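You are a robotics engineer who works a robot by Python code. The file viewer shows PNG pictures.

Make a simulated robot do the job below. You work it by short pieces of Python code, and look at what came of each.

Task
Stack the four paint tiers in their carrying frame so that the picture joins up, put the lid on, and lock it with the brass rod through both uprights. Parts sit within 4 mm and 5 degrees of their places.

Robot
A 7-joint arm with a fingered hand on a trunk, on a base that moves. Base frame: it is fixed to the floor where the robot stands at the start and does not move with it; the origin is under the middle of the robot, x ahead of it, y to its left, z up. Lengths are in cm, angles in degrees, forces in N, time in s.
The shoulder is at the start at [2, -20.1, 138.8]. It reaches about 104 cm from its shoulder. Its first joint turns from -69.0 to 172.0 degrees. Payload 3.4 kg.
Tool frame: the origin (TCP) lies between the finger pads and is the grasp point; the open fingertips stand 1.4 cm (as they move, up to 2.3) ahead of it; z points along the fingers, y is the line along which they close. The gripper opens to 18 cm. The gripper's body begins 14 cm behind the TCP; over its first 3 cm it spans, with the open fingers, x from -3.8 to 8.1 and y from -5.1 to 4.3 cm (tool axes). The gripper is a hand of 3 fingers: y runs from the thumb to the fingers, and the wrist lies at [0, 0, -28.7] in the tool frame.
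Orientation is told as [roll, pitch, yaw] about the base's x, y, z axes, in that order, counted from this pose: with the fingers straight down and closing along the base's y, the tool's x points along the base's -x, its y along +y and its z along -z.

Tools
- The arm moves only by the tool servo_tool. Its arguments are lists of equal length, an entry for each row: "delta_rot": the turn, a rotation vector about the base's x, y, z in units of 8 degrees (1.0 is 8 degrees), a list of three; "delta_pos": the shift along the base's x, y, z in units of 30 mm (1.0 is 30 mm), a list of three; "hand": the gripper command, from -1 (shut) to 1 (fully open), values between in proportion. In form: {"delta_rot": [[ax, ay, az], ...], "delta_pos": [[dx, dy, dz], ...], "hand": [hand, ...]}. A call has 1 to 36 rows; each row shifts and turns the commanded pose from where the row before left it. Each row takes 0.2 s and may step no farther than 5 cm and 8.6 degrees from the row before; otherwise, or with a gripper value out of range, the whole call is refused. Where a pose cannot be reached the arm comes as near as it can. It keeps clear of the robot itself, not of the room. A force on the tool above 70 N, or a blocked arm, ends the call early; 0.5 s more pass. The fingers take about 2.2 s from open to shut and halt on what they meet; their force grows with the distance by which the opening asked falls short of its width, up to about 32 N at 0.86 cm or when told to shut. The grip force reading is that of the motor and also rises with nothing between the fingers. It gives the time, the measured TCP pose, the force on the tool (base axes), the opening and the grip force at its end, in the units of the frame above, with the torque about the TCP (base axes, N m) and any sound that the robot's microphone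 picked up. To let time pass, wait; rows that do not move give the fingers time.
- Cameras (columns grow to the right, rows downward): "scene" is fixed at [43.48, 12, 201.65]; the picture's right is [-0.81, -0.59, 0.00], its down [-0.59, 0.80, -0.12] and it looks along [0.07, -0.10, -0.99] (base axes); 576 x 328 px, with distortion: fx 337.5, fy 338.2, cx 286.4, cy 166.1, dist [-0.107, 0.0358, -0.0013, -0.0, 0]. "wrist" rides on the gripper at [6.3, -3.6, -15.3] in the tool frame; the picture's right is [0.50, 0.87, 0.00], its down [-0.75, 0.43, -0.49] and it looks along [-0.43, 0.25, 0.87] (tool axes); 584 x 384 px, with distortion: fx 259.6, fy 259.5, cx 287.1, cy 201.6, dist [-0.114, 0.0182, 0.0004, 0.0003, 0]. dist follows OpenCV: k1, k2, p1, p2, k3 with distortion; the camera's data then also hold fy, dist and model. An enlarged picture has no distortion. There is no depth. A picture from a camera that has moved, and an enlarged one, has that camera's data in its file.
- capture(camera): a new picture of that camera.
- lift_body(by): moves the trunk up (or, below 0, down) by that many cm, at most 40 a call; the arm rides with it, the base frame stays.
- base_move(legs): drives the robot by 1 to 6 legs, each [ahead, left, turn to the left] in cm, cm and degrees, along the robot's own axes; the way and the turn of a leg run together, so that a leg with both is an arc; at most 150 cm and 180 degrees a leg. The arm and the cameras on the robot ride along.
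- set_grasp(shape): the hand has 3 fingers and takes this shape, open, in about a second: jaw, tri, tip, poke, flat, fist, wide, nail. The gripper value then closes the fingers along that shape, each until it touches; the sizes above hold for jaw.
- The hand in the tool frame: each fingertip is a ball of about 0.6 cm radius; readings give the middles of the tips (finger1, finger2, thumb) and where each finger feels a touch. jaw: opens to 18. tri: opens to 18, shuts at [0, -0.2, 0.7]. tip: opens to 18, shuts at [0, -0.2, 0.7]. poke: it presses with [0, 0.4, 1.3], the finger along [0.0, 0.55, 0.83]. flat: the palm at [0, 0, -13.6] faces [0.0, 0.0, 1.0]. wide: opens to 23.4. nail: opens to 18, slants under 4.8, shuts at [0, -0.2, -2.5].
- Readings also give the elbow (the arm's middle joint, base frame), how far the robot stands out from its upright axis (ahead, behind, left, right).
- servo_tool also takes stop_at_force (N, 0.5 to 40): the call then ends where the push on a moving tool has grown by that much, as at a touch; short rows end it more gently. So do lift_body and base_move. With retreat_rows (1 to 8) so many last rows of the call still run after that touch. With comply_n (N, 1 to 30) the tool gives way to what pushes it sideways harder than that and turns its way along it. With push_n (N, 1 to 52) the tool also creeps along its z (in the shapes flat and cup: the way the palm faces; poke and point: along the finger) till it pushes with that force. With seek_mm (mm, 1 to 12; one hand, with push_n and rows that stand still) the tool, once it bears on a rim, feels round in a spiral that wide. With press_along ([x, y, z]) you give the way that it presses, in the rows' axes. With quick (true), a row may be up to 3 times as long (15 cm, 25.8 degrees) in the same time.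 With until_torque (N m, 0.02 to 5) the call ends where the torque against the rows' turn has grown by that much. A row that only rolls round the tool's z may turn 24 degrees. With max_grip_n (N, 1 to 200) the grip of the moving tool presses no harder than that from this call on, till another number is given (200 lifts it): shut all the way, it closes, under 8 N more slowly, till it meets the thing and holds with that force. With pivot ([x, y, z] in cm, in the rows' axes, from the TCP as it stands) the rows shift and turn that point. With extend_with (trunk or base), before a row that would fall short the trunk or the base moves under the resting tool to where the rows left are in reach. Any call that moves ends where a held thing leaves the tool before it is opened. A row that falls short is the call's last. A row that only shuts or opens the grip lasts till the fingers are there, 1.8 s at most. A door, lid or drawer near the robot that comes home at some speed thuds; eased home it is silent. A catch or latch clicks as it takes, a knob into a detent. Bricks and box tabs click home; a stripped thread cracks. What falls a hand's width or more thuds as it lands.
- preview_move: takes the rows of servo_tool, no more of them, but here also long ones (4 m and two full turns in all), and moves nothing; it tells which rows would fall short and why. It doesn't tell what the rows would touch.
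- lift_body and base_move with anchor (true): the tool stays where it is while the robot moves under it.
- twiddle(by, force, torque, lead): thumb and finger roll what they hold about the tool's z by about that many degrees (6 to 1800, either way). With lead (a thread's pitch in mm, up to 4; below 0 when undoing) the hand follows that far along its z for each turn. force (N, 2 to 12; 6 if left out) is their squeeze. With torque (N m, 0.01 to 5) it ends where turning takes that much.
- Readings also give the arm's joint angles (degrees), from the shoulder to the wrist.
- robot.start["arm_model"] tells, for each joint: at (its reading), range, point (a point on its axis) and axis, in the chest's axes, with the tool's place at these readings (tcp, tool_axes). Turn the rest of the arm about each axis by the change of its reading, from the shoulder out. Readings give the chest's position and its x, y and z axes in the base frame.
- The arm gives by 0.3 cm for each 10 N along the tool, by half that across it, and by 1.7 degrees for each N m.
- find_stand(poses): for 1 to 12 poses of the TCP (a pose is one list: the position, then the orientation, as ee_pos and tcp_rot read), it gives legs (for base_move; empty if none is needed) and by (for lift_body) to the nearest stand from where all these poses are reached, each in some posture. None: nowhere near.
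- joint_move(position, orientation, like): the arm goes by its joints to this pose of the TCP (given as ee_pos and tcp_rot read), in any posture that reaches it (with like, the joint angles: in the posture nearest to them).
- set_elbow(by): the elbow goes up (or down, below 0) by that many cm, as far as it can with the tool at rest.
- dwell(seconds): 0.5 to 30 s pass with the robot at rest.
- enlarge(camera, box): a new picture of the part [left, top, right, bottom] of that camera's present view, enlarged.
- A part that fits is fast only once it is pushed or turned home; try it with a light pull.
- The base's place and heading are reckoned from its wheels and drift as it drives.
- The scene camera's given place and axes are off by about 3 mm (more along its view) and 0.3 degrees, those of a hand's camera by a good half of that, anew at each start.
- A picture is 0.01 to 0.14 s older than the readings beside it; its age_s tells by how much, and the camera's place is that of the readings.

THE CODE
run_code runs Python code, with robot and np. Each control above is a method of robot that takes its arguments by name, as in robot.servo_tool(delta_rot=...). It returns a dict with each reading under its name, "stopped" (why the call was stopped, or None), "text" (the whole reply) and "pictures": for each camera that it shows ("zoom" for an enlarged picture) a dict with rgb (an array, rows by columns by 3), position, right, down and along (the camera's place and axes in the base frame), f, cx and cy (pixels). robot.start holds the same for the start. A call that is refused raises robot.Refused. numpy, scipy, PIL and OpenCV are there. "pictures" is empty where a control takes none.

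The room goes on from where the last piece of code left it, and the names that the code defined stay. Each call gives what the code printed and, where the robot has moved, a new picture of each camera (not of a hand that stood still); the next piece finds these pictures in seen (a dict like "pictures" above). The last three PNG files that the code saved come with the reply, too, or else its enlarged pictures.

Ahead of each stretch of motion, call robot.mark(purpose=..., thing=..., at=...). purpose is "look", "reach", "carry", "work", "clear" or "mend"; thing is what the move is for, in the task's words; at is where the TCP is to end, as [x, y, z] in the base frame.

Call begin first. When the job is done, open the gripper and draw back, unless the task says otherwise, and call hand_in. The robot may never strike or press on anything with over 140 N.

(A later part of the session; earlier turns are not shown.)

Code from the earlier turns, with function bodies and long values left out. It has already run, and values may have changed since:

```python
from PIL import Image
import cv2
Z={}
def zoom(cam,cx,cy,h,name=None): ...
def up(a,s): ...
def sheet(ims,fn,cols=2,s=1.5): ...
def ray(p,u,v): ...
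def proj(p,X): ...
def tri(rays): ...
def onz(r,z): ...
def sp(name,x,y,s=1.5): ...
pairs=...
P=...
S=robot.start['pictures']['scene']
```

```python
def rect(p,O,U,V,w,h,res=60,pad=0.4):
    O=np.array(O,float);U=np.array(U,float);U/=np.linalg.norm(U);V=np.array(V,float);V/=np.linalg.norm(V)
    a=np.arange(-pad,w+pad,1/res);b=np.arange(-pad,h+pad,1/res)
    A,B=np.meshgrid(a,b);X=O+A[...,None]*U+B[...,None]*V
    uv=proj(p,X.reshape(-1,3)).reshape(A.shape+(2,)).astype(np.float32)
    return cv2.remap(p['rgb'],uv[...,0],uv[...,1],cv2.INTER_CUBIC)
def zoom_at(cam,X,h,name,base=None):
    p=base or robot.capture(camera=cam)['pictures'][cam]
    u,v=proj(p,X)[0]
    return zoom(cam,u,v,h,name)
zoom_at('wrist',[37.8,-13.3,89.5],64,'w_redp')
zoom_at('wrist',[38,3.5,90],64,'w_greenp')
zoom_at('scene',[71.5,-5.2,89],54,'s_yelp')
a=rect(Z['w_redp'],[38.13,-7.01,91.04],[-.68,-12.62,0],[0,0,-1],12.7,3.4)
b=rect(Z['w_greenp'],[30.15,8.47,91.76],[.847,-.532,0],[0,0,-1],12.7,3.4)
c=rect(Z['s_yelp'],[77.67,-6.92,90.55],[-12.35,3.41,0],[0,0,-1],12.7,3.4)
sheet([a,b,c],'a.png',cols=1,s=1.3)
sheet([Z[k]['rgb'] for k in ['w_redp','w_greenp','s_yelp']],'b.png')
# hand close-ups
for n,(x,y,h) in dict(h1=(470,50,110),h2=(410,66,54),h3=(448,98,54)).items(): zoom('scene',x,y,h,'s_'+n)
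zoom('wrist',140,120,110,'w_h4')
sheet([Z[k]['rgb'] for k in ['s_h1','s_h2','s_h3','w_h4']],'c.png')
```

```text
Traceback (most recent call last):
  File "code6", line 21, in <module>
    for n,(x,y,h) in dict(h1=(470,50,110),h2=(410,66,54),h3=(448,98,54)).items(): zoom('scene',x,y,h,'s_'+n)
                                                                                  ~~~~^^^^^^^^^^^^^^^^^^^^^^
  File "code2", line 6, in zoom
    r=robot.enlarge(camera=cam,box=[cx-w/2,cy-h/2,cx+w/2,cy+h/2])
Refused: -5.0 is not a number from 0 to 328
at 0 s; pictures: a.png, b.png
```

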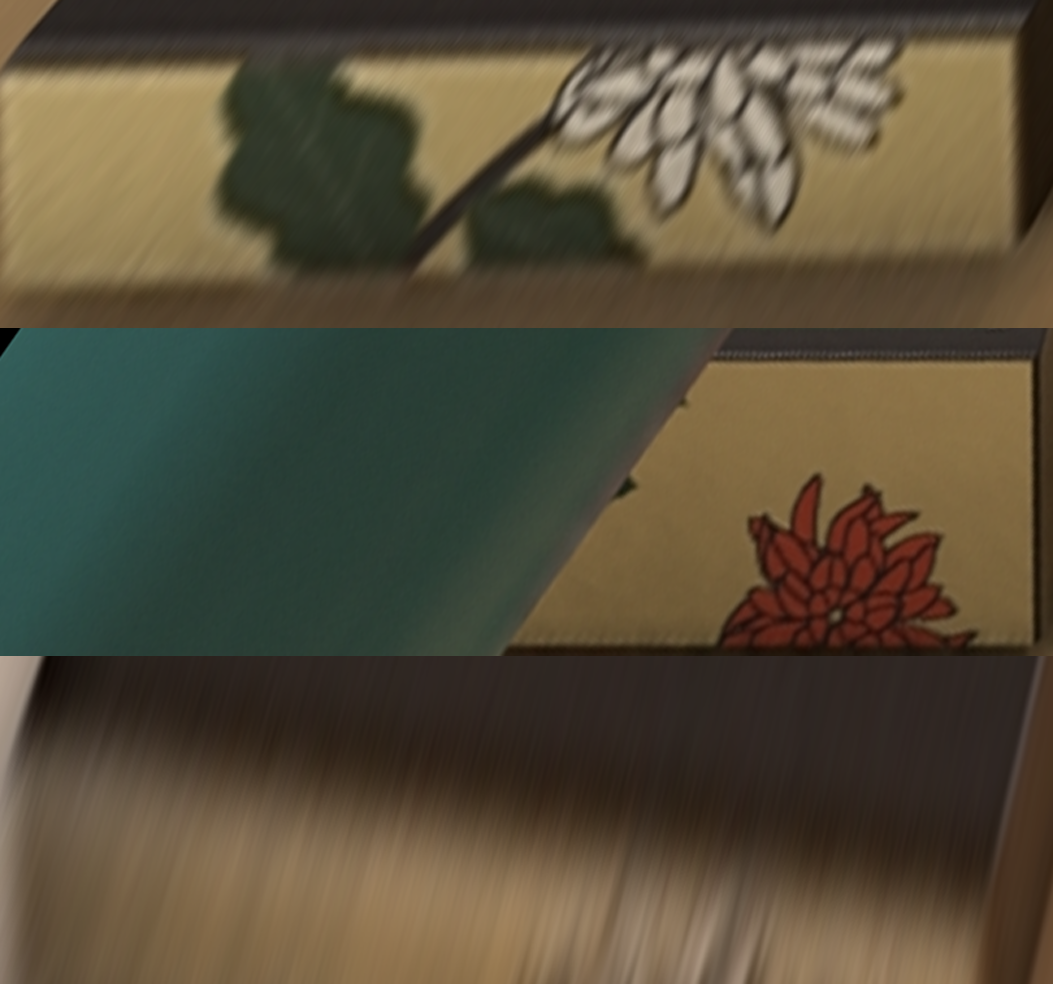

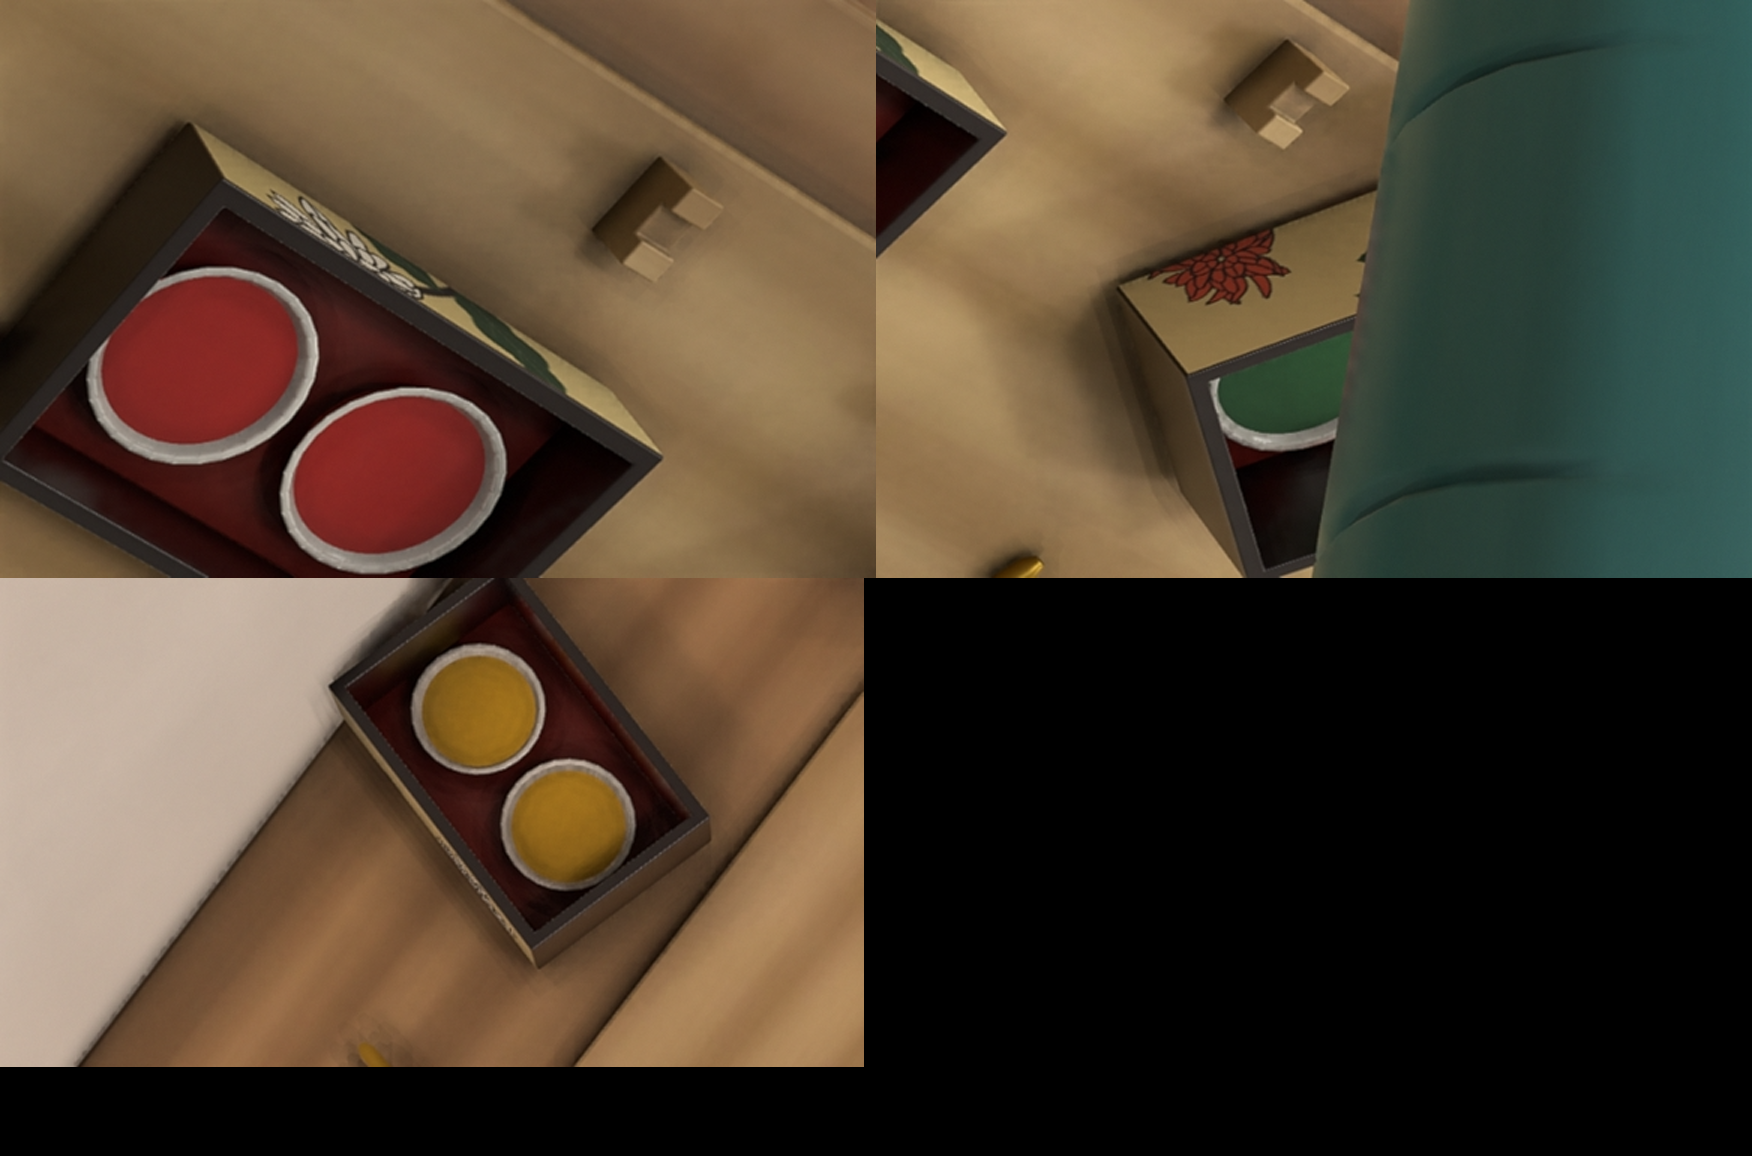

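```python
def zoom(cam,cx,cy,h,name=None):
    W,H=(576,328) if cam=='scene' else (584,384)
    w=h*W/H
    cx=min(max(cx,w/2),W-w/2);cy=min(max(cy,h/2),H-h/2)
    r=robot.enlarge(camera=cam,box=[max(0,cx-w/2),max(0,cy-h/2),min(W,cx+w/2),min(H,cy+h/2)])
    z=r['pictures']['zoom']
    if name: Z[name]=z
    return z
def quad(p,pts,w=900,h=200):
    M=cv2.getPerspectiveTransform(np.float32([[0,0],[w,0],[w,h],[0,h]]),np.float32(pts))
    return cv2.warpPerspective(p['rgb'],M,(w,h),flags=cv2.INTER_CUBIC|cv2.WARP_INVERSE_MAP)
zoom('scene',252,120,20,'s_y2'); zoom('wrist',233,250,64,'w_b2')
print(Z['s_y2']['f'],Z['w_b2']['f'])
c=rect(Z['s_yelp'],[77.67,-6.92,90.55],[-12.35,3.41,0],[0,0,-1],12.7,6,res=60,pad=1)
c=cv2.resize(c,(c.shape[1],c.shape[0]//3),interpolation=cv2.INTER_AREA)
b=np.rot90(Z['w_b2']['rgb'][:,240:340],1).copy()
sheet([c,up(b,2.3)],'a.png',cols=1,s=1.8)
for n,(x,y,h) in dict(h1=(470,60,120),h2=(410,66,54),h3=(448,98,54)).items(): zoom('scene',x,y,h,'s_'+n)
zoom('wrist',140,130,130,'w_h4')
sheet([Z[k]['rgb'] for k in ['s_h1','s_h2','s_h3','w_h4']],'c.png')
```

```text
4930.9 1504.4
at 0 s; pictures: a.png, c.png
```

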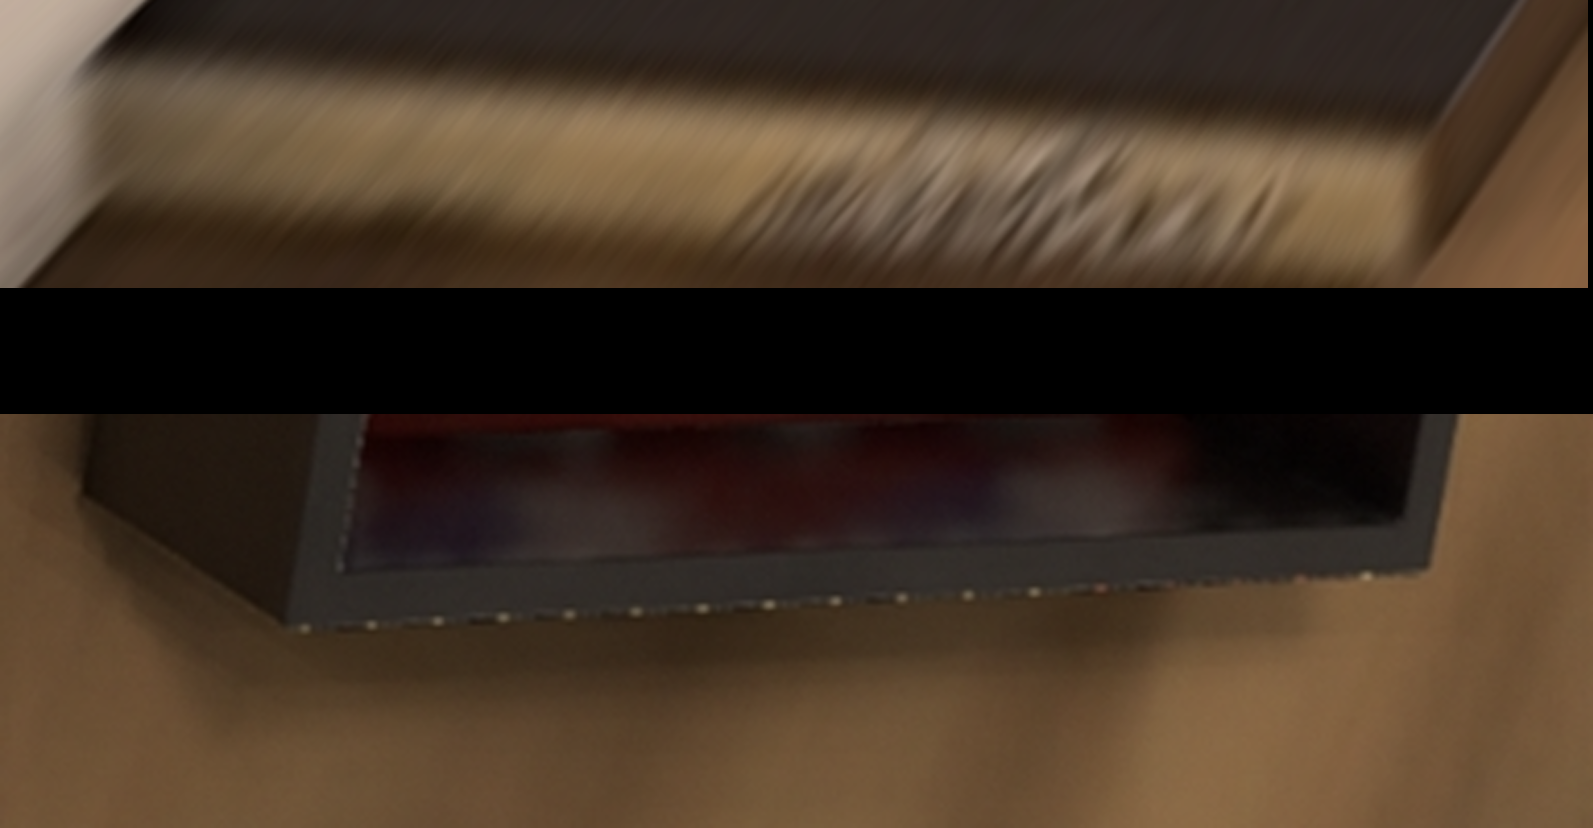

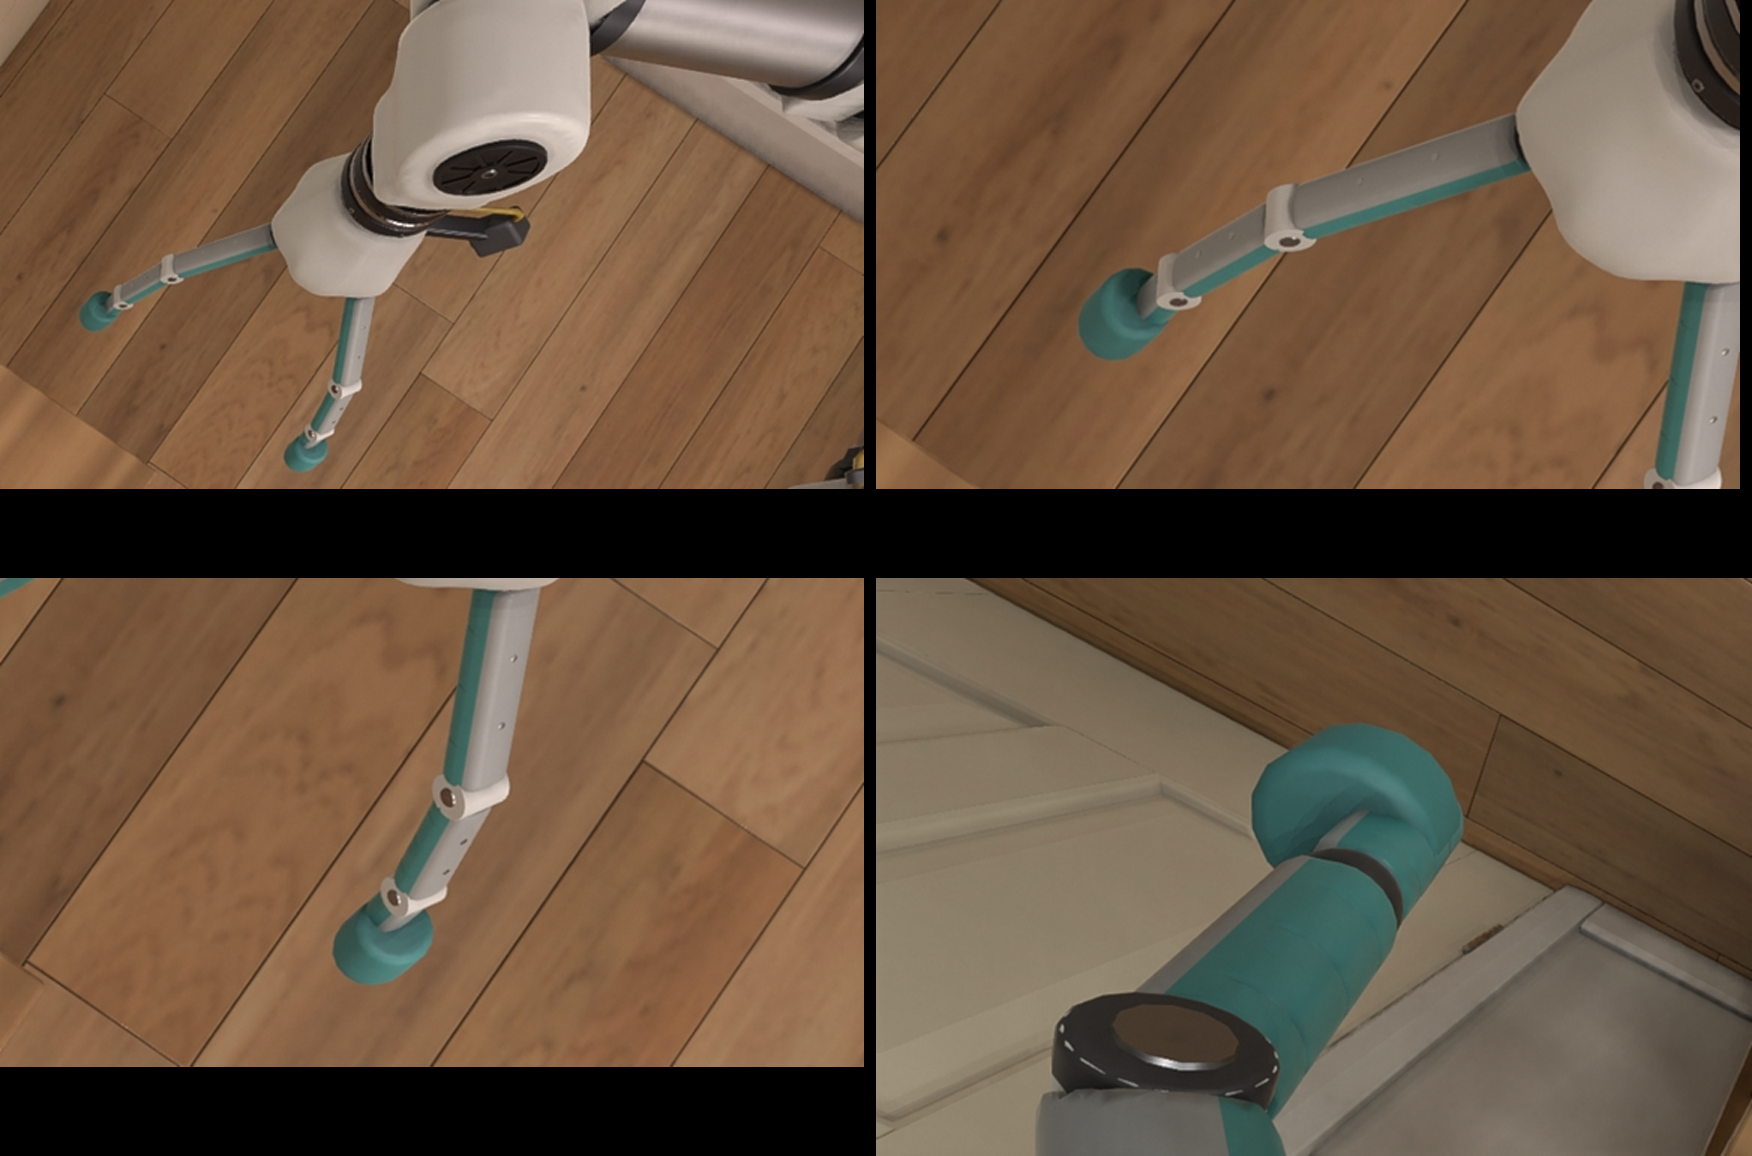

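```python
from scipy.spatial.transform import Rotation as Rot
from scipy.optimize import least_squares
R0=np.diag([-1.,1,-1])
def R_of(rpy): return Rot.from_euler('xyz',rpy,degrees=True).as_matrix()@R0
def rpy_of(R): return Rot.from_matrix(R@R0.T).as_euler('xyz',degrees=True)
def Rz(a): return Rot.from_euler('z',a,degrees=True).as_matrix()
def Rv(ax,a):
    ax=np.array(ax,float);return Rot.from_rotvec(ax/np.linalg.norm(ax)*np.radians(a)).as_matrix()
def hv(a): return np.array([np.cos(np.radians(a)),np.sin(np.radians(a)),0])
UP=np.array([0,0,1.])
def pinchR(nang,tilt,thumb_in=True):
    n=hv(nang);R=Rz(nang-90 if thumb_in else nang+90)@R0
    return Rv(np.cross(UP,n),tilt)@R
AM=robot.start['arm_model'];Q0=np.array(AM['at']);PT=np.array(AM['point']);AX=np.array(AM['axis']);RG=np.array(AM['range'])
def fk(q,cp,ca):
    R=np.eye(3);t=np.zeros(3);pts=[]
    for i in range(7):
        pts.append(R@PT[i]+t)
        Ri=Rv(AX[i],q[i]-Q0[i]);t=t+R@(PT[i]-Ri@PT[i]);R=R@Ri
    C=np.array(ca).T
    return C@(R@np.array(AM['tcp'])+t)+cp, C@R@np.array(AM['tool_axes']).T,[C@p+cp for p in pts]
st=robot.start
print(fk(Q0,np.array(st['chest position']),st['chest axes'])[:2])
# dishes
def blob(p,col):
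    a=p['rgb'].astype(float);r,g,b=a[...,0],a[...,1],a[...,2]
    m={'red':(r>110)&(g<60)&(b<60),'blue':(b>r+25),'green':(g>r+12)}[col].astype(np.uint8)
    n,l,s,c=cv2.connectedComponentsWithStats(cv2.morphologyEx(m,cv2.MORPH_OPEN,np.ones((5,5))))
    return [(c[i],s[i,4]) for i in range(1,n) if s[i,4]>2000]
print(blob(Z['s_red'],'red'),blob(Z['w_red'],'red'))
print('dish1',tri([sp('s_red',474,692),sp('w_red',351,832)]),'dish2',tri([sp('s_red',382,809),sp('w_red',506,925)]))
print('dish dia',np.linalg.norm(onz(sp('s_red',406,692),89.5)-onz(sp('s_red',542,692),89.5)))
print('inner floor corner', tri([sp('s_red',441,583),sp('w_red',222,886)]))
for uv in [(320,242),(360,195),(385,285)]: print(onz(ray(S,*uv),6))
for ti in (True,False):
    poses=[]
    for P,a in [((64,-33,88.7),-64),((35.5,5.1,90.5),-122),((37.8,-13.3,90),177),((71.5,-5.2,89.5),73),((66.1,31.6,90),-107.8),((66.1,31.6,101),-107.8)]:
        poses.append(list(P)+list(rpy_of(pinchR(a,10,ti))))
    print(robot.find_stand(poses=[[float(x) for x in p] for p in poses])['text'])
```

```text
(array([ 33.04, -37.05, 116.38]), array([[-1.  ,  0.  ,  0.  ],
       [ 0.  ,  1.  , -0.01],
       [-0.  , -0.01, -1.  ]]))
[(array([314.84, 135.96]), np.int32(4415)), (array([253.81, 212.92]), np.int32(4384))] [(array([234.45, 167.2 ]), np.int32(6446)), (array([327.8 , 224.41]), np.int32(4808))]
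dish1 (array([ 41.76, -16.31,  89.47]), np.float64(0.023902137629664033)) dish2 (array([ 41.99, -10.55,  89.44]), np.float64(0.0521846473649651))
dish dia 5.201531132157386
inner floor corner (array([ 44.98, -18.75,  90.03]), np.float64(0.25128959624858604))
[16.15 16.68  6.  ]
[ 13.04 -18.85   6.  ]
[-28.52  14.6    6.  ]
legs: [[-7.5, 7.5, 0.0], [0.0, 0.0, 60.0]]
by: -10.0
legs: [[-7.5, 7.5, 0.0], [0.0, 0.0, 60.0]]
by: -10.0
at 0 s; pictures: scene, wrist
```

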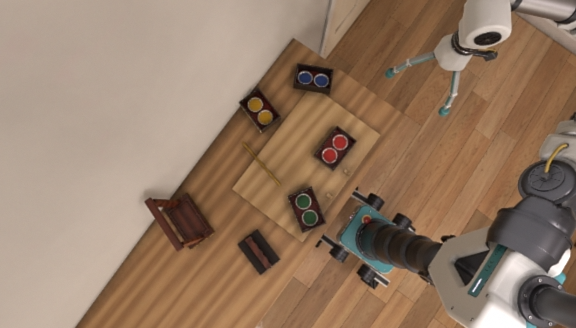

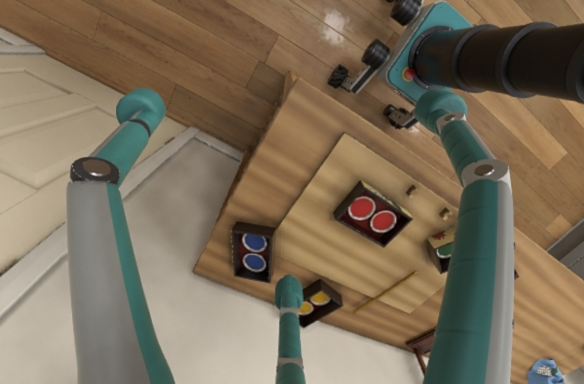

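```python
def ik(P,R,q0,cp,ca,wq=0.01):
    def f(q):
        p,r,_=fk(q,cp,ca)
        return np.r_[p-P,Rot.from_matrix(r@R.T).as_rotvec()*30,wq*(q-q0)]
    s=least_squares(f,np.clip(q0,RG[:,0]+.1,RG[:,1]-.1),bounds=(RG[:,0],RG[:,1]))
    return s.x,np.linalg.norm(s.fun[:6])
def chest(bx,by,h,dz=0): return np.array([bx,by,0])+Rz(h)@np.array([.24,-.83,138.74+dz]),Rz(h).T
targets={'blue':((64,-33,88.7),-64),'green':((35.5,5.1,90.5),-122),'red':((37.8,-13.3,90),177),'yel':((71.5,-5.2,89.5),73),'f1':((66.1,31.6,90),-107.8),'f4':((66.1,31.6,101),-107.8)}
for stand in [(0,10,25,0),(0,14,20,-4)]:
  cp,ca=chest(*stand);print(stand)
  for ti in (True,False):
    for n,(P,a) in targets.items():
        best=[]
        for j7 in(-100,100):
            q0=Q0.copy();q0[6]=j7
            q,e=ik(np.array(P),pinchR(a,10,ti),q0,cp,ca,0.003);best.append((e,q))
        e,q=min(best,key=lambda t:t[0]);print(ti,n,q.round(0),round(e,2),fk(q,cp,ca)[2][3].round(0))
```

```text
(0, 10, 25, 0)
True blue [  18.   71.  -28.   50.  -90.   78. -125.] 0.0 [ 32. -37. 127.]
True green [  24.   66.  -53.  132. -128.   77.   26.] 0.0 [ 33. -35. 124.]
True red [   7.   94.  -49.  133. -130.   56.   84.] 0.0 [ 29. -41. 140.]
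True yel [  50.   43.  -43.   55. -130.   94.  133.] 0.0 [ 43. -19. 122.]
True f1 [  54.   16.  -42.   52. -134.   84.  -27.] 0.0 [ 43.  -2. 119.]
True f4 [  60.   18.  -41.   61. -131.   95.  -23.] 0.0 [ 45.  -2. 122.]
False blue [ 18.  71. -28.  50. -90.  78.  56.] 0.0 [ 32. -37. 127.]
False green [  21.   66.  -50.  132. -129.   78. -154.] 0.0 [ 33. -35. 123.]
False red [   8.   94.  -49.  133. -130.   56.  -97.] 0.0 [ 28. -41. 140.]
False yel [  49.   42.  -40.   55. -131.   95.  -48.] 0.0 [ 43. -19. 122.]
False f1 [  54.   16.  -44.   52. -132.   83.  153.] 0.0 [ 43.  -2. 119.]
False f4 [  61.   19.  -43.   60. -129.   94.  158.] 0.0 [ 45.  -3. 123.]
(0, 14, 20, -4)
True blue [  33.   68.  -30.   44.  -98.   86. -129.] 0.01 [ 31. -33. 123.]
True green [  24.   70.  -48.  135. -121.   79.   20.] 0.0 [ 29. -35. 122.]
True red [  12.  100.  -49.  133. -120.   53.   72.] 0.0 [ 23. -40. 140.]
True yel [  55.   41.  -44.   55. -130.   98.  129.] 0.0 [ 42. -18. 120.]
True f1 [  55.   15.  -42.   57. -133.   89.  -28.] 0.0 [ 42.  -1. 116.]
True f4 [  63.   17.  -42.   63. -129.   99.  -24.] 0.0 [ 44.  -1. 120.]
False blue [ 33.  68. -31.  44. -98.  86.  51.] 0.01 [ 31. -33. 123.]
False green [  23.   69.  -46.  135. -121.   79. -161.] 0.0 [ 29. -35. 121.]
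False red [  13.  100.  -50.  133. -120.   53. -108.] 0.0 [ 23. -40. 140.]
False yel [  54.   41.  -42.   55. -132.   98.  -52.] 0.0 [ 41. -18. 119.]
False f1 [  56.   16.  -45.   57. -131.   88.  153.] 0.0 [ 42.  -1. 116.]
False f4 [  64.   18.  -44.   62. -127.   98.  157.] 0.0 [ 45.  -2. 121.]
at 0 s; pictures: none, as the robot has not moved
```

```python
W0=robot.start['pictures']['wrist']
Pt0=np.array(st['ee_pos']);Rt0=R_of(st['tcp_rot'])
CAMp=Rt0.T@(W0['position']-Pt0);CAMr=Rt0.T@W0['right'];CAMd=Rt0.T@W0['down'];CAMa=Rt0.T@W0['along']
print(CAMp,CAMr,CAMd,CAMa)
def wcam(P,R):
    p=dict(W0);p.update(position=P+R@CAMp,right=R@CAMr,down=R@CAMd,along=R@CAMa);return p
gp=[[30.15,8.47,91.76],[40.91,1.71,91.76],[30.15,8.47,88.3],[40.91,1.71,88.3]]
fp=[[73.7,28,87],[57.7,33.1,87],[60.8,42.7,87],[60.5,37.6,111],[74,33.3,111]]
for b in [(0,11,22),(0,10,25),(-1,12,30),(2,14,15),(0,8,35)]:
    P=Rz(b[2])@Pt0+[b[0],b[1],0];c=wcam(P,Rz(b[2])@Rt0)
    print(b,P,c['position'],proj(c,gp).round(0).tolist(),proj(c,fp).round(0).tolist())
```

```text
[  6.23  -3.58 -15.34] [ 0.5   0.87 -0.  ] [-0.75  0.43 -0.49] [-0.43  0.25  0.87]
(0, 11, 22) [ 44.89 -11.51 116.08] [ 40.46 -17.17 131.42] [[431.0, 156.0], [356.0, 162.0], [422.0, 149.0], [351.0, 155.0]] [[293.0, 305.0], [357.0, 289.0], [364.0, 312.0], [382.0, 402.0], [311.0, 415.0]]
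(0, 10, 25) [ 46.01 -10.13 116.08] [ 41.88 -16.01 131.42] [[431.0, 153.0], [355.0, 155.0], [421.0, 146.0], [350.0, 149.0]] [[284.0, 300.0], [349.0, 286.0], [355.0, 311.0], [370.0, 401.0], [297.0, 412.0]]
(-1, 12, 30) [ 46.59  -4.05 116.08] [ 42.98 -10.26 131.42] [[417.0, 131.0], [338.0, 127.0], [408.0, 126.0], [334.0, 122.0]] [[257.0, 284.0], [325.0, 274.0], [330.0, 301.0], [337.0, 393.0], [259.0, 400.0]]
(2, 14, 15) [ 43.81 -13.82 116.08] [ 38.72 -18.89 131.42] [[441.0, 153.0], [366.0, 168.0], [431.0, 146.0], [360.0, 160.0]] [[319.0, 309.0], [380.0, 288.0], [390.0, 310.0], [415.0, 400.0], [346.0, 416.0]]
(0, 8, 35) [ 48.81  -3.84 116.08] [ 45.76 -10.34 131.42] [[426.0, 136.0], [349.0, 124.0], [416.0, 130.0], [345.0, 119.0]] [[249.0, 279.0], [319.0, 272.0], [321.0, 300.0], [327.0, 392.0], [247.0, 396.0]]
at 0 s; pictures: none, as the robot has not moved
```

```python
robot.mark(purpose='reach',thing='paint tiers and carrying frame (stand that reaches them all)',at=[45.3,-10.7,116.1])
r=robot.base_move(legs=[[0,11,23]])
print(r['text'])
last=r
```

```text
time_s: 1.8
ee_pos: [43.55, -10.68, 115.94]
tcp_rot: [0.2, 0.0, 24.0]
contact_force: [-0.6, -0.6, 0.5]
ft_torque: [0.02, -0.02, 0.0]
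width: 17.98
grip_force: 0.0
shape: jaw
fingertips: [[8.4, 4.74, 0.75], [-8.29, 4.82, 0.65], [-0.05, -9.65, 0.65]]
joint angles: [31.2, 91.1, -21.5, 121.5, -84.3, 97.8, 121.5]
elbow: [26.12, -40.81, 140.12]
trunk travel left (down, up): [-49.4, 4.9]
robot x, y, heading: [-2.12, 10.56, 23.8]
stands out: [42.4, 28.6, 27.0, 66.5]
chest position: [-1.74, 9.91, 138.86]
chest axes: [[0.9133, 0.4073, -0.0027], [-0.4073, 0.9133, 0.0061], [0.005, -0.0045, 1.0]]
at 2 s; pictures: scene, wrist
```

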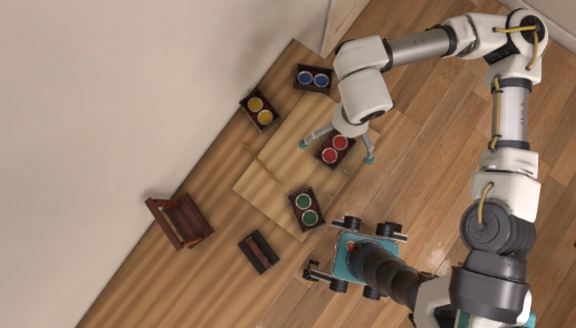

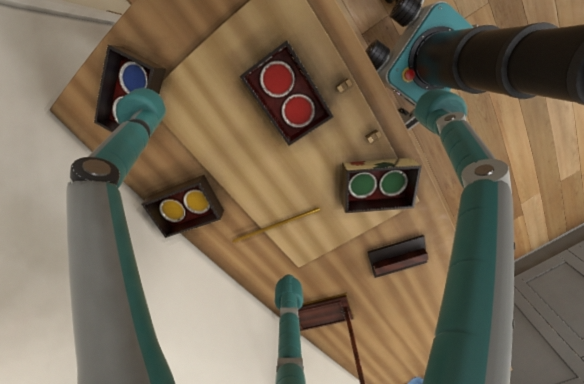

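```python
W1=seen['wrist'];Z['W1']=W1;Z['W0']=W0
for n,(x,y,h) in dict(green=(381,185,64),lid=(398,256,64),frame=(325,335,96),red=(287,92,110),yellow=(183,206,72),blue=(128,88,96)).items(): zoom('wrist',x,y,h,'w1_'+n)
sheet([Z['w1_'+n]['rgb'] for n in ['green','lid','frame','red']],'a.png')
sheet([Z['w1_'+n]['rgb'] for n in ['yellow','blue']],'b.png')
b=rect(Z['w1_green'],[30.15,8.47,91.76],[.847,-.532,0],[0,0,-1],12.7,3.4,pad=1.2)
a=rect(Z['w_redp'],[38.13,-7.01,91.04],[-.68,-12.62,0],[0,0,-1],12.7,2.6,pad=1.2)
sheet([a,b],'c.png',cols=1,s=1.4)
```

```text
at 2 s; pictures: a.png, b.png, c.png
```

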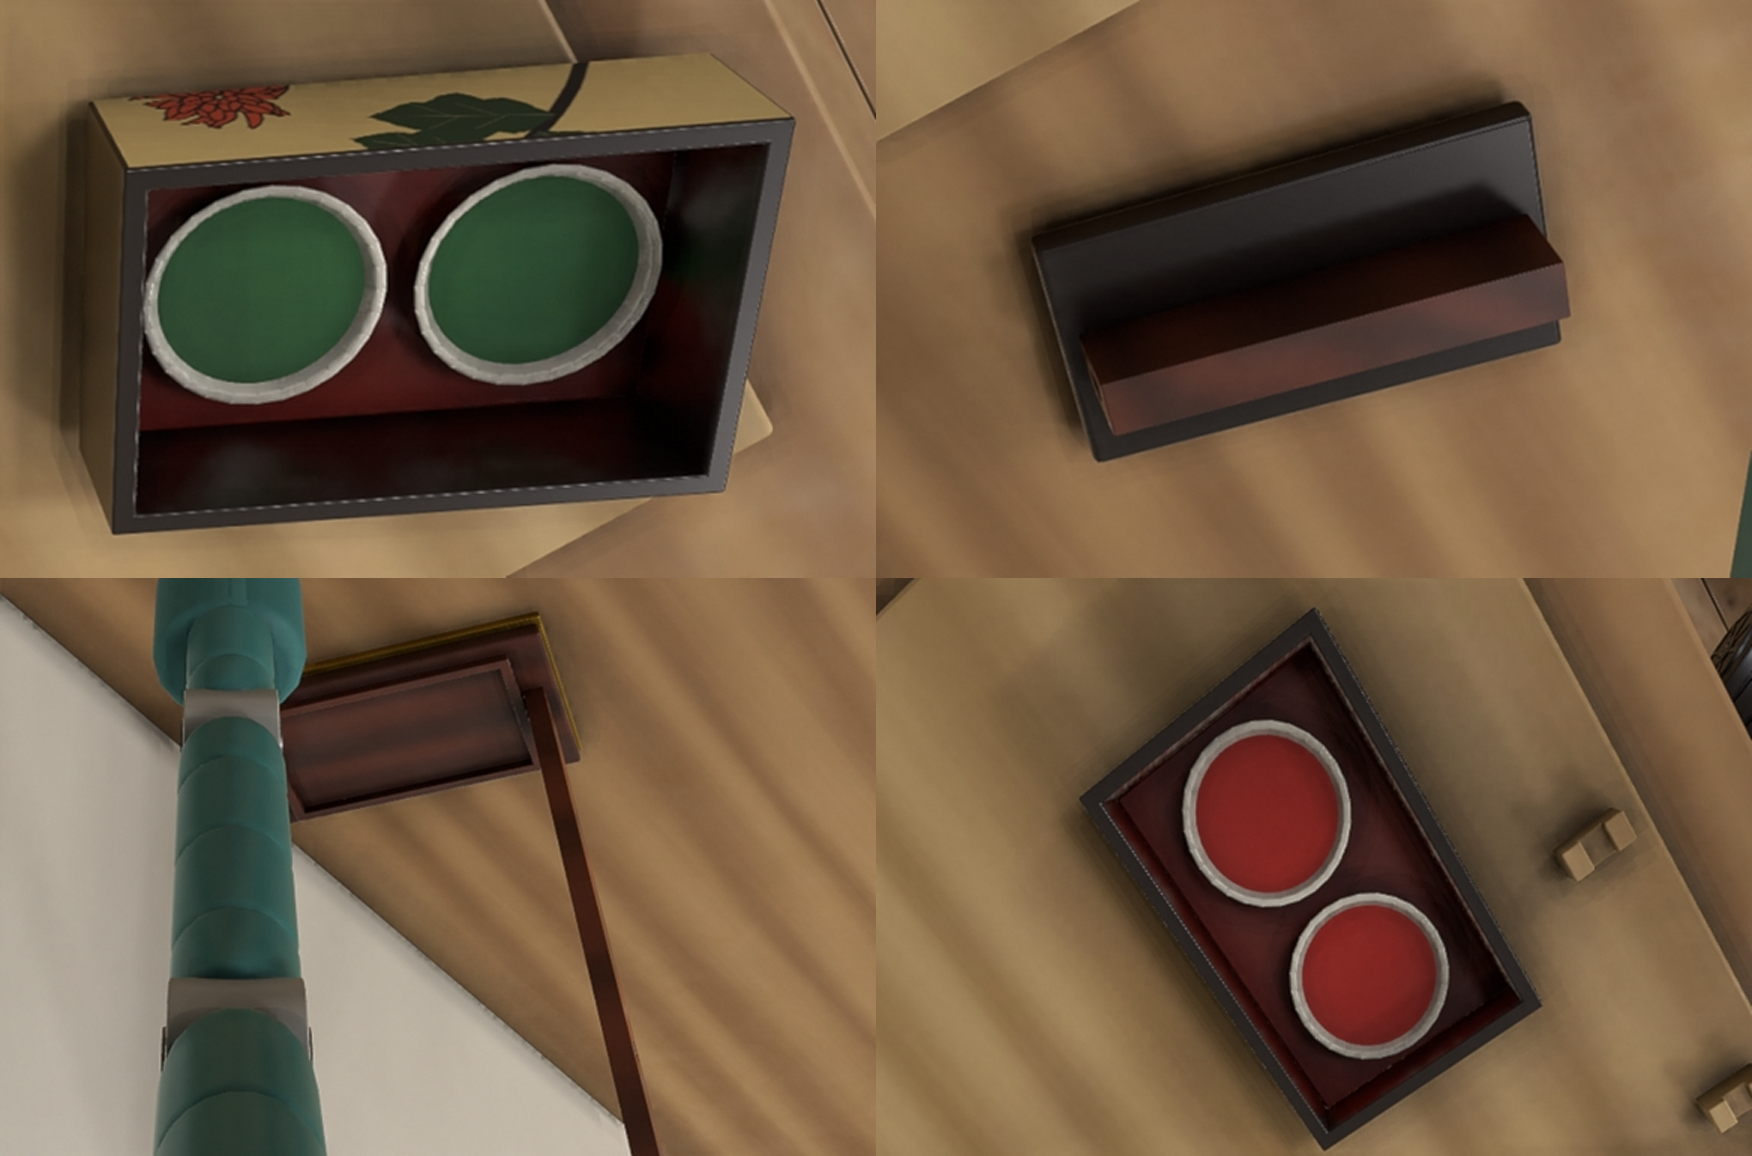

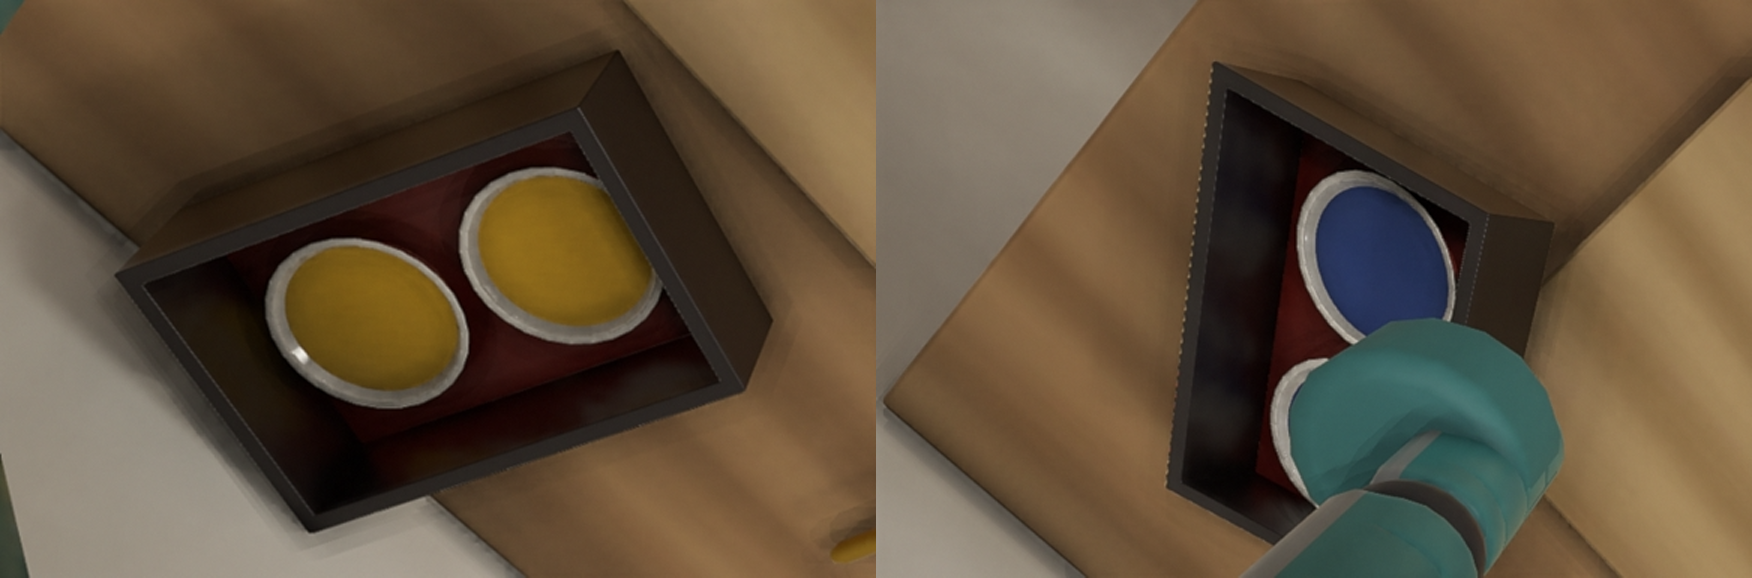

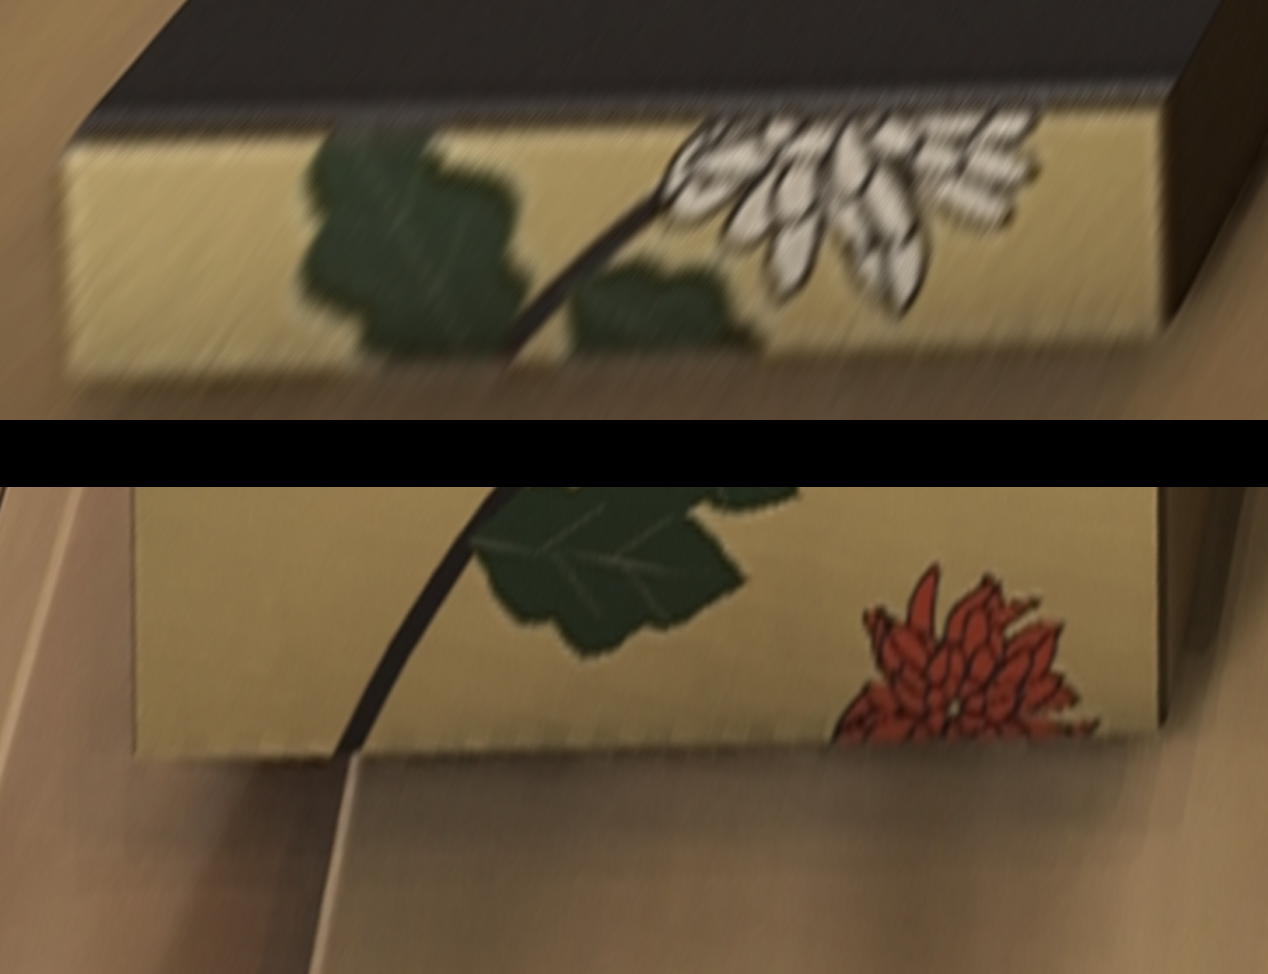

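```python
OBS=[]  # (point name, picture name, u, v)
def ob(pt,name,x,y,s=1.5):
    p=Z[name];H,W=p['rgb'].shape[:2];H=int(round(H*s));W=int(round(W*s))
    OBS.append((pt,name,((x%W)+.5)/s-.5,((y%H)+.5)/s-.5))
D={'r0':{'s_red':(448,546),'w_red':(167,912),'w1_red':(1079,799)},'r1':{'s_red':(625,681),'w_red':(368,682),'w1_red':(1315,606)},
'r2':{'s_red':(415,936),'w_red':(724,907),'w1_red':(1543,1005)},'r3':{'s_red':(243,806),'w_red':(513,1107),'w1_red':(1325,1150)},
'g0':{'s_green':(1335,532),'w_green':(1210,842),'w1_green':(127,168)},'g1':{'s_green':(1123,616),'w_green':(1260,1008),'w1_green':(112,534)},
'g2':{'s_green':(1255,945),'w1_green':(724,491)},'g3':{'s_green':(1468,857),'w1_green':(795,118)},
'gb0':{'w_green':(1153,771),'w1_green':(90,102)},
'y0':{'s_yellow':(1492,314),'w_yellow':(1353,187),'w1_yellow':(579,108)},'y1':{'s_yellow':(1320,438),'w_yellow':(1501,307),'w1_yellow':(744,390)},
'y2':{'s_yellow':(1118,185),'w_yellow':(1233,463),'w1_yellow':(309,533)},'y3':{'s_yellow':(1291,58),'w1_yellow':(114,273)},
'yb0':{'s_yellow':(1492,336),'w_yellow':(1341,112),'w1_yellow':(618,50)},'yb1':{'s_yellow':(1324,461),'w_yellow':(1485,231),'w1_yellow':(772,320)},
'b0':{'s_blue':(293,116),'w_blue':(310,463),'w1_blue':(1167,487)},'b1':{'s_blue':(611,168),'w_blue':(294,131),'w1_blue':(1214,61)},
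'b2':{'s_blue':(583,348),'w_blue':(583,178),'w1_blue':(1488,214)},'b3':{'s_blue':(259,295),'w_blue':(568,513)},
'bb2':{'s_blue':(573,389),'w_blue':(606,118),'w1_blue':(1554,223)},'bb1':{'w_blue':(331,73),'w1_blue':(1304,80)},
'l0':{'s_lid':(427,39),'w1_lid':(1034,252)},'l1':{'s_lid':(629,309),'w1_lid':(1531,116)},'l2':{'s_lid':(456,445),'w1_lid':(1561,341)},'l3':{'s_lid':(255,174),'w1_lid':(1097,462)},
'k0':{'s_lid':(364,103),'w1_lid':(1100,383)},'k1':{'s_lid':(553,361),'w1_lid':(1563,262)},'k2':{'s_lid':(512,394),'w1_lid':(1571,315)},'k3':{'s_lid':(322,135),'w1_lid':(1114,434)},
'f_rimA':{'s_frame':(1504,301),'w1_frame':(509,660)},'f_rimB':{'s_fr1':(615,152),'w_fr':(284,832)},'f_rimC':{'s_fr1':(433,282),'w_fr':(373,912)},
'f_trA':{'s_frame':(1548,322),'w1_frame':(539,612)},'f_trD':{'s_frame':(1379,443),'w1_frame':(582,748)},
'tc':{'s_tc':(425,673),'w_tc':(247,394),'w1_blue':(884,402)},'bc':{'s_bc':(1431,691),'w_bc':(1297,232)},'bc2':{'s_rod':(188,936),'w_bc2':(1297,966)},
'rodF':{'s_rod':(272,553),'w_yellow':(1568,361),'w1_yellow':(831,555)},'rodN':{'s_rod':(582,908),'w_green':(1094,991)}}
for k,d in D.items():
    for n,xy in d.items(): ob(k,n,*xy)
CAL=np.zeros(15)
def corr(name,cal=None,p=None):
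    cal=CAL if cal is None else cal
    p=dict(Z[name] if p is None else p);A=np.stack([p['right'],p['down'],p['along']],1);o=np.array(p['position'],float)
    if name.startswith('s'):
        o=o+cal[0:3];A=Rot.from_rotvec(np.radians(cal[3:6])).as_matrix()@A
    else:
        o=o+A@cal[6:9];A=A@Rot.from_rotvec(np.radians(cal[9:12])).as_matrix()
    if name.startswith('s') or name.startswith('w_'):
        M=Rz(cal[14]);o=M@o+[cal[12],cal[13],0];A=M@A
    p.update(position=o,right=A[:,0],down=A[:,1],along=A[:,2]);return p
PTS={}
def bundle(verbose=True):
    global CAL
    names=sorted({o[0] for o in OBS});idx={n:i for i,n in enumerate(names)}
    X0=[PTS[n] if n in PTS else tri([ray(corr(o[1]),o[2],o[3]) for o in OBS if o[0]==n])[0] for n in names]
    sig=np.array([.3,.3,.5,.3,.3,.3,.17,.17,.25,.17,.17,.17,3,3,3])
    pics=sorted({o[1] for o in OBS})
    G={n:[o for o in OBS if o[1]==n] for n in pics}
    def f(x):
        cal=x[:15];X=x[15:].reshape(-1,3);res=[cal/sig]
        for n in pics:
            p=corr(n,cal);I=[idx[o[0]] for o in G[n]];uv=np.array([o[2:] for o in G[n]])
            d=np.linalg.norm(X[I]-p['position'],axis=1)[:,None]
            res.append(((proj(p,X[I])-uv)/p['f']*d/0.05).ravel())
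        return np.concatenate(res)
    s=least_squares(f,np.r_[CAL,np.ravel(X0)],loss='soft_l1')
    CAL=s.x[:15]
    for n in names: PTS[n]=s.x[15:].reshape(-1,3)[idx[n]]
    print('cal',CAL,'rms',np.sqrt(np.mean(s.fun[15:]**2))*.05)
    k=15
    for n in pics:
        for o in G[n]:
            e=np.linalg.norm(s.fun[k:k+2])*.05;k+=2
            if e>.12: print('  outlier',o[0],n,round(e,2))
    if verbose:
        for n in names: print(n,PTS[n])
bundle()
```

```text
cal [-0.04  0.06 -0.23  0.16 -0.13 -0.31 -0.02  0.01 -0.04  0.36  0.01 -0.06 -0.17  0.13  0.72] rms 0.031171578471208057
  outlier r2 s_red 0.32
b0 [ 70.14 -29.21  89.41]
b1 [ 58.64 -35.06  89.45]
b2 [ 54.95 -27.74  90.89]
b3 [ 66.41 -21.87  90.99]
bb1 [ 58.35 -34.56  86.38]
bb2 [ 54.65 -27.22  87.96]
bc [ 31.91 -26.48  86.58]
bc2 [61.9  19.24 86.81]
f_rimA [59.68 34.68 87.52]
f_rimB [72.13 30.88 87.27]
f_rimC [74.59 38.98 87.37]
f_trA [57.53 34.47 85.94]
f_trD [60.57 44.11 86.24]
g0 [40.75  2.71 91.06]
g1 [45.19  9.91 91.  ]
g2 [34.18 16.62 91.05]
g3 [29.81  9.41 91.11]
gb0 [40.8   2.78 87.21]
k0 [47.29 27.94 89.13]
k1 [35.82 31.25 89.09]
k2 [36.31 33.13 89.07]
k3 [47.83 29.84 89.13]
l0 [46.93 24.82 87.05]
l1 [34.52 28.29 87.1 ]
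l2 [36.74 36.28 87.03]
l3 [49.11 32.87 87.01]
r0 [ 45.94 -19.05  90.14]
r1 [ 37.5  -18.8   90.22]
r2 [37.94 -5.92 90.17]
r3 [46.27 -6.23 90.22]
rodF [68.93  4.28 87.26]
rodN [49.38  8.47 87.31]
tc [ 77.98 -37.54  85.9 ]
y0 [ 63.05 -10.26  89.9 ]
y1 [65.35 -2.3  89.95]
y2 [77.79 -5.69 89.86]
y3 [ 75.52 -13.81  89.82]
yb0 [ 63.11 -10.26  86.44]
yb1 [65.38 -2.21 86.5 ]
at 2 s; pictures: none, as the robot has not moved
```

```python
HAND=1.0
def pose(r=None):
    r=r or last
    return np.array(r['ee_pos'],float),R_of(r['tcp_rot'])
def rows_for(wps,v=3.0,w=7.8,P=None,R=None,h=None,ease=True):
    # wps: list of dict(P,R,h,n,rv); straight segments, corners rounded by smoothing
    if P is None: P,R=pose()
    h=HAND if h is None else h
    dp=[];dr=[];hs=[]
    for k in wps:
        P1=np.array(k.get('P',P),float);R1=k.get('R',R);h1=k.get('h',h)
        rv=Rot.from_matrix(R1@R.T).as_rotvec(degrees=True)
        n=k.get('n') or max(1,int(np.ceil(max(np.linalg.norm(P1-P)/k.get('v',v),np.linalg.norm(rv)/k.get('w',w)))))
        for i in range(n):
            dp.append((P1-P)/n/3);dr.append(rv/n/8);hs.append(h+(h1-h)*(i+1)/n)
        P,R,h=P1,R1,h1
    return dict(delta_pos=[[float(x) for x in a] for a in dp],delta_rot=[[float(x) for x in a] for a in dr],hand=[float(np.clip(x,-1,1)) for x in hs])
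def show(r):
    print({k:r[k] for k in r if k in('stopped','time_s','ee_pos','tcp_rot','contact_force','ft_torque','width','grip_force','fingertips','joint angles','elbow')})
    ex=[l for l in r['text'].split('\n') if l.split(':')[0] not in('time_s','ee_pos','tcp_rot','contact_force','ft_torque','width','grip_force','fingertips','joint angles','elbow','shape','stands out','chest position','chest axes','robot x, y, heading','trunk travel left (down, up)')]
    print(ex)
def go(wps,v=3.0,w=7.8,**kw):
    global last,HAND
    rows=rows_for(wps,v,w);n=len(rows['hand'])
    for i in range(0,n,36):
        last=robot.servo_tool(**{k:x[i:i+36] for k,x in rows.items()},**kw);HAND=rows['hand'][min(n,i+36)-1]
        if last['stopped']: break
    show(last);return last
def prev(wps,v=3.0,w=7.8,**kw):
    rows=rows_for(wps,v,w,**kw);print(len(rows['hand']),'rows');print(robot.preview_move(**rows)['text'])
def ang(v): return np.degrees(np.arctan2(v[1],v[0]))
Cb=(PTS['b0']+PTS['b1'])/2;ab=ang(PTS['b0']-PTS['b1'])-90;print(Cb,ab)
Rb=pinchR(ab,10.4);P,R=pose()
Ppre=Cb-Rb[:,2]*8
wps=[dict(P=P*.45+Ppre*.55+[0,0,2],R=Rv(np.cross(UP,hv(ab)),5)@R_of([0,0,115]),h=-0.2),dict(P=Ppre,R=Rb,h=-0.7)]
prev(wps)
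print(onz(ray(W0,197,137),0))
```

```text
[ 64.39 -32.14  89.43] -63.03818167361056
24 rows
every row is in reach
fingertips at the last pose, as now bent (base frame): [[74.4, -33.3, 95.9], [59.6, -40.8, 95.9], [60.6, -24.4, 98.6]]
[ 81.45 -63.84   0.  ]
at 2 s; pictures: scene, wrist
```

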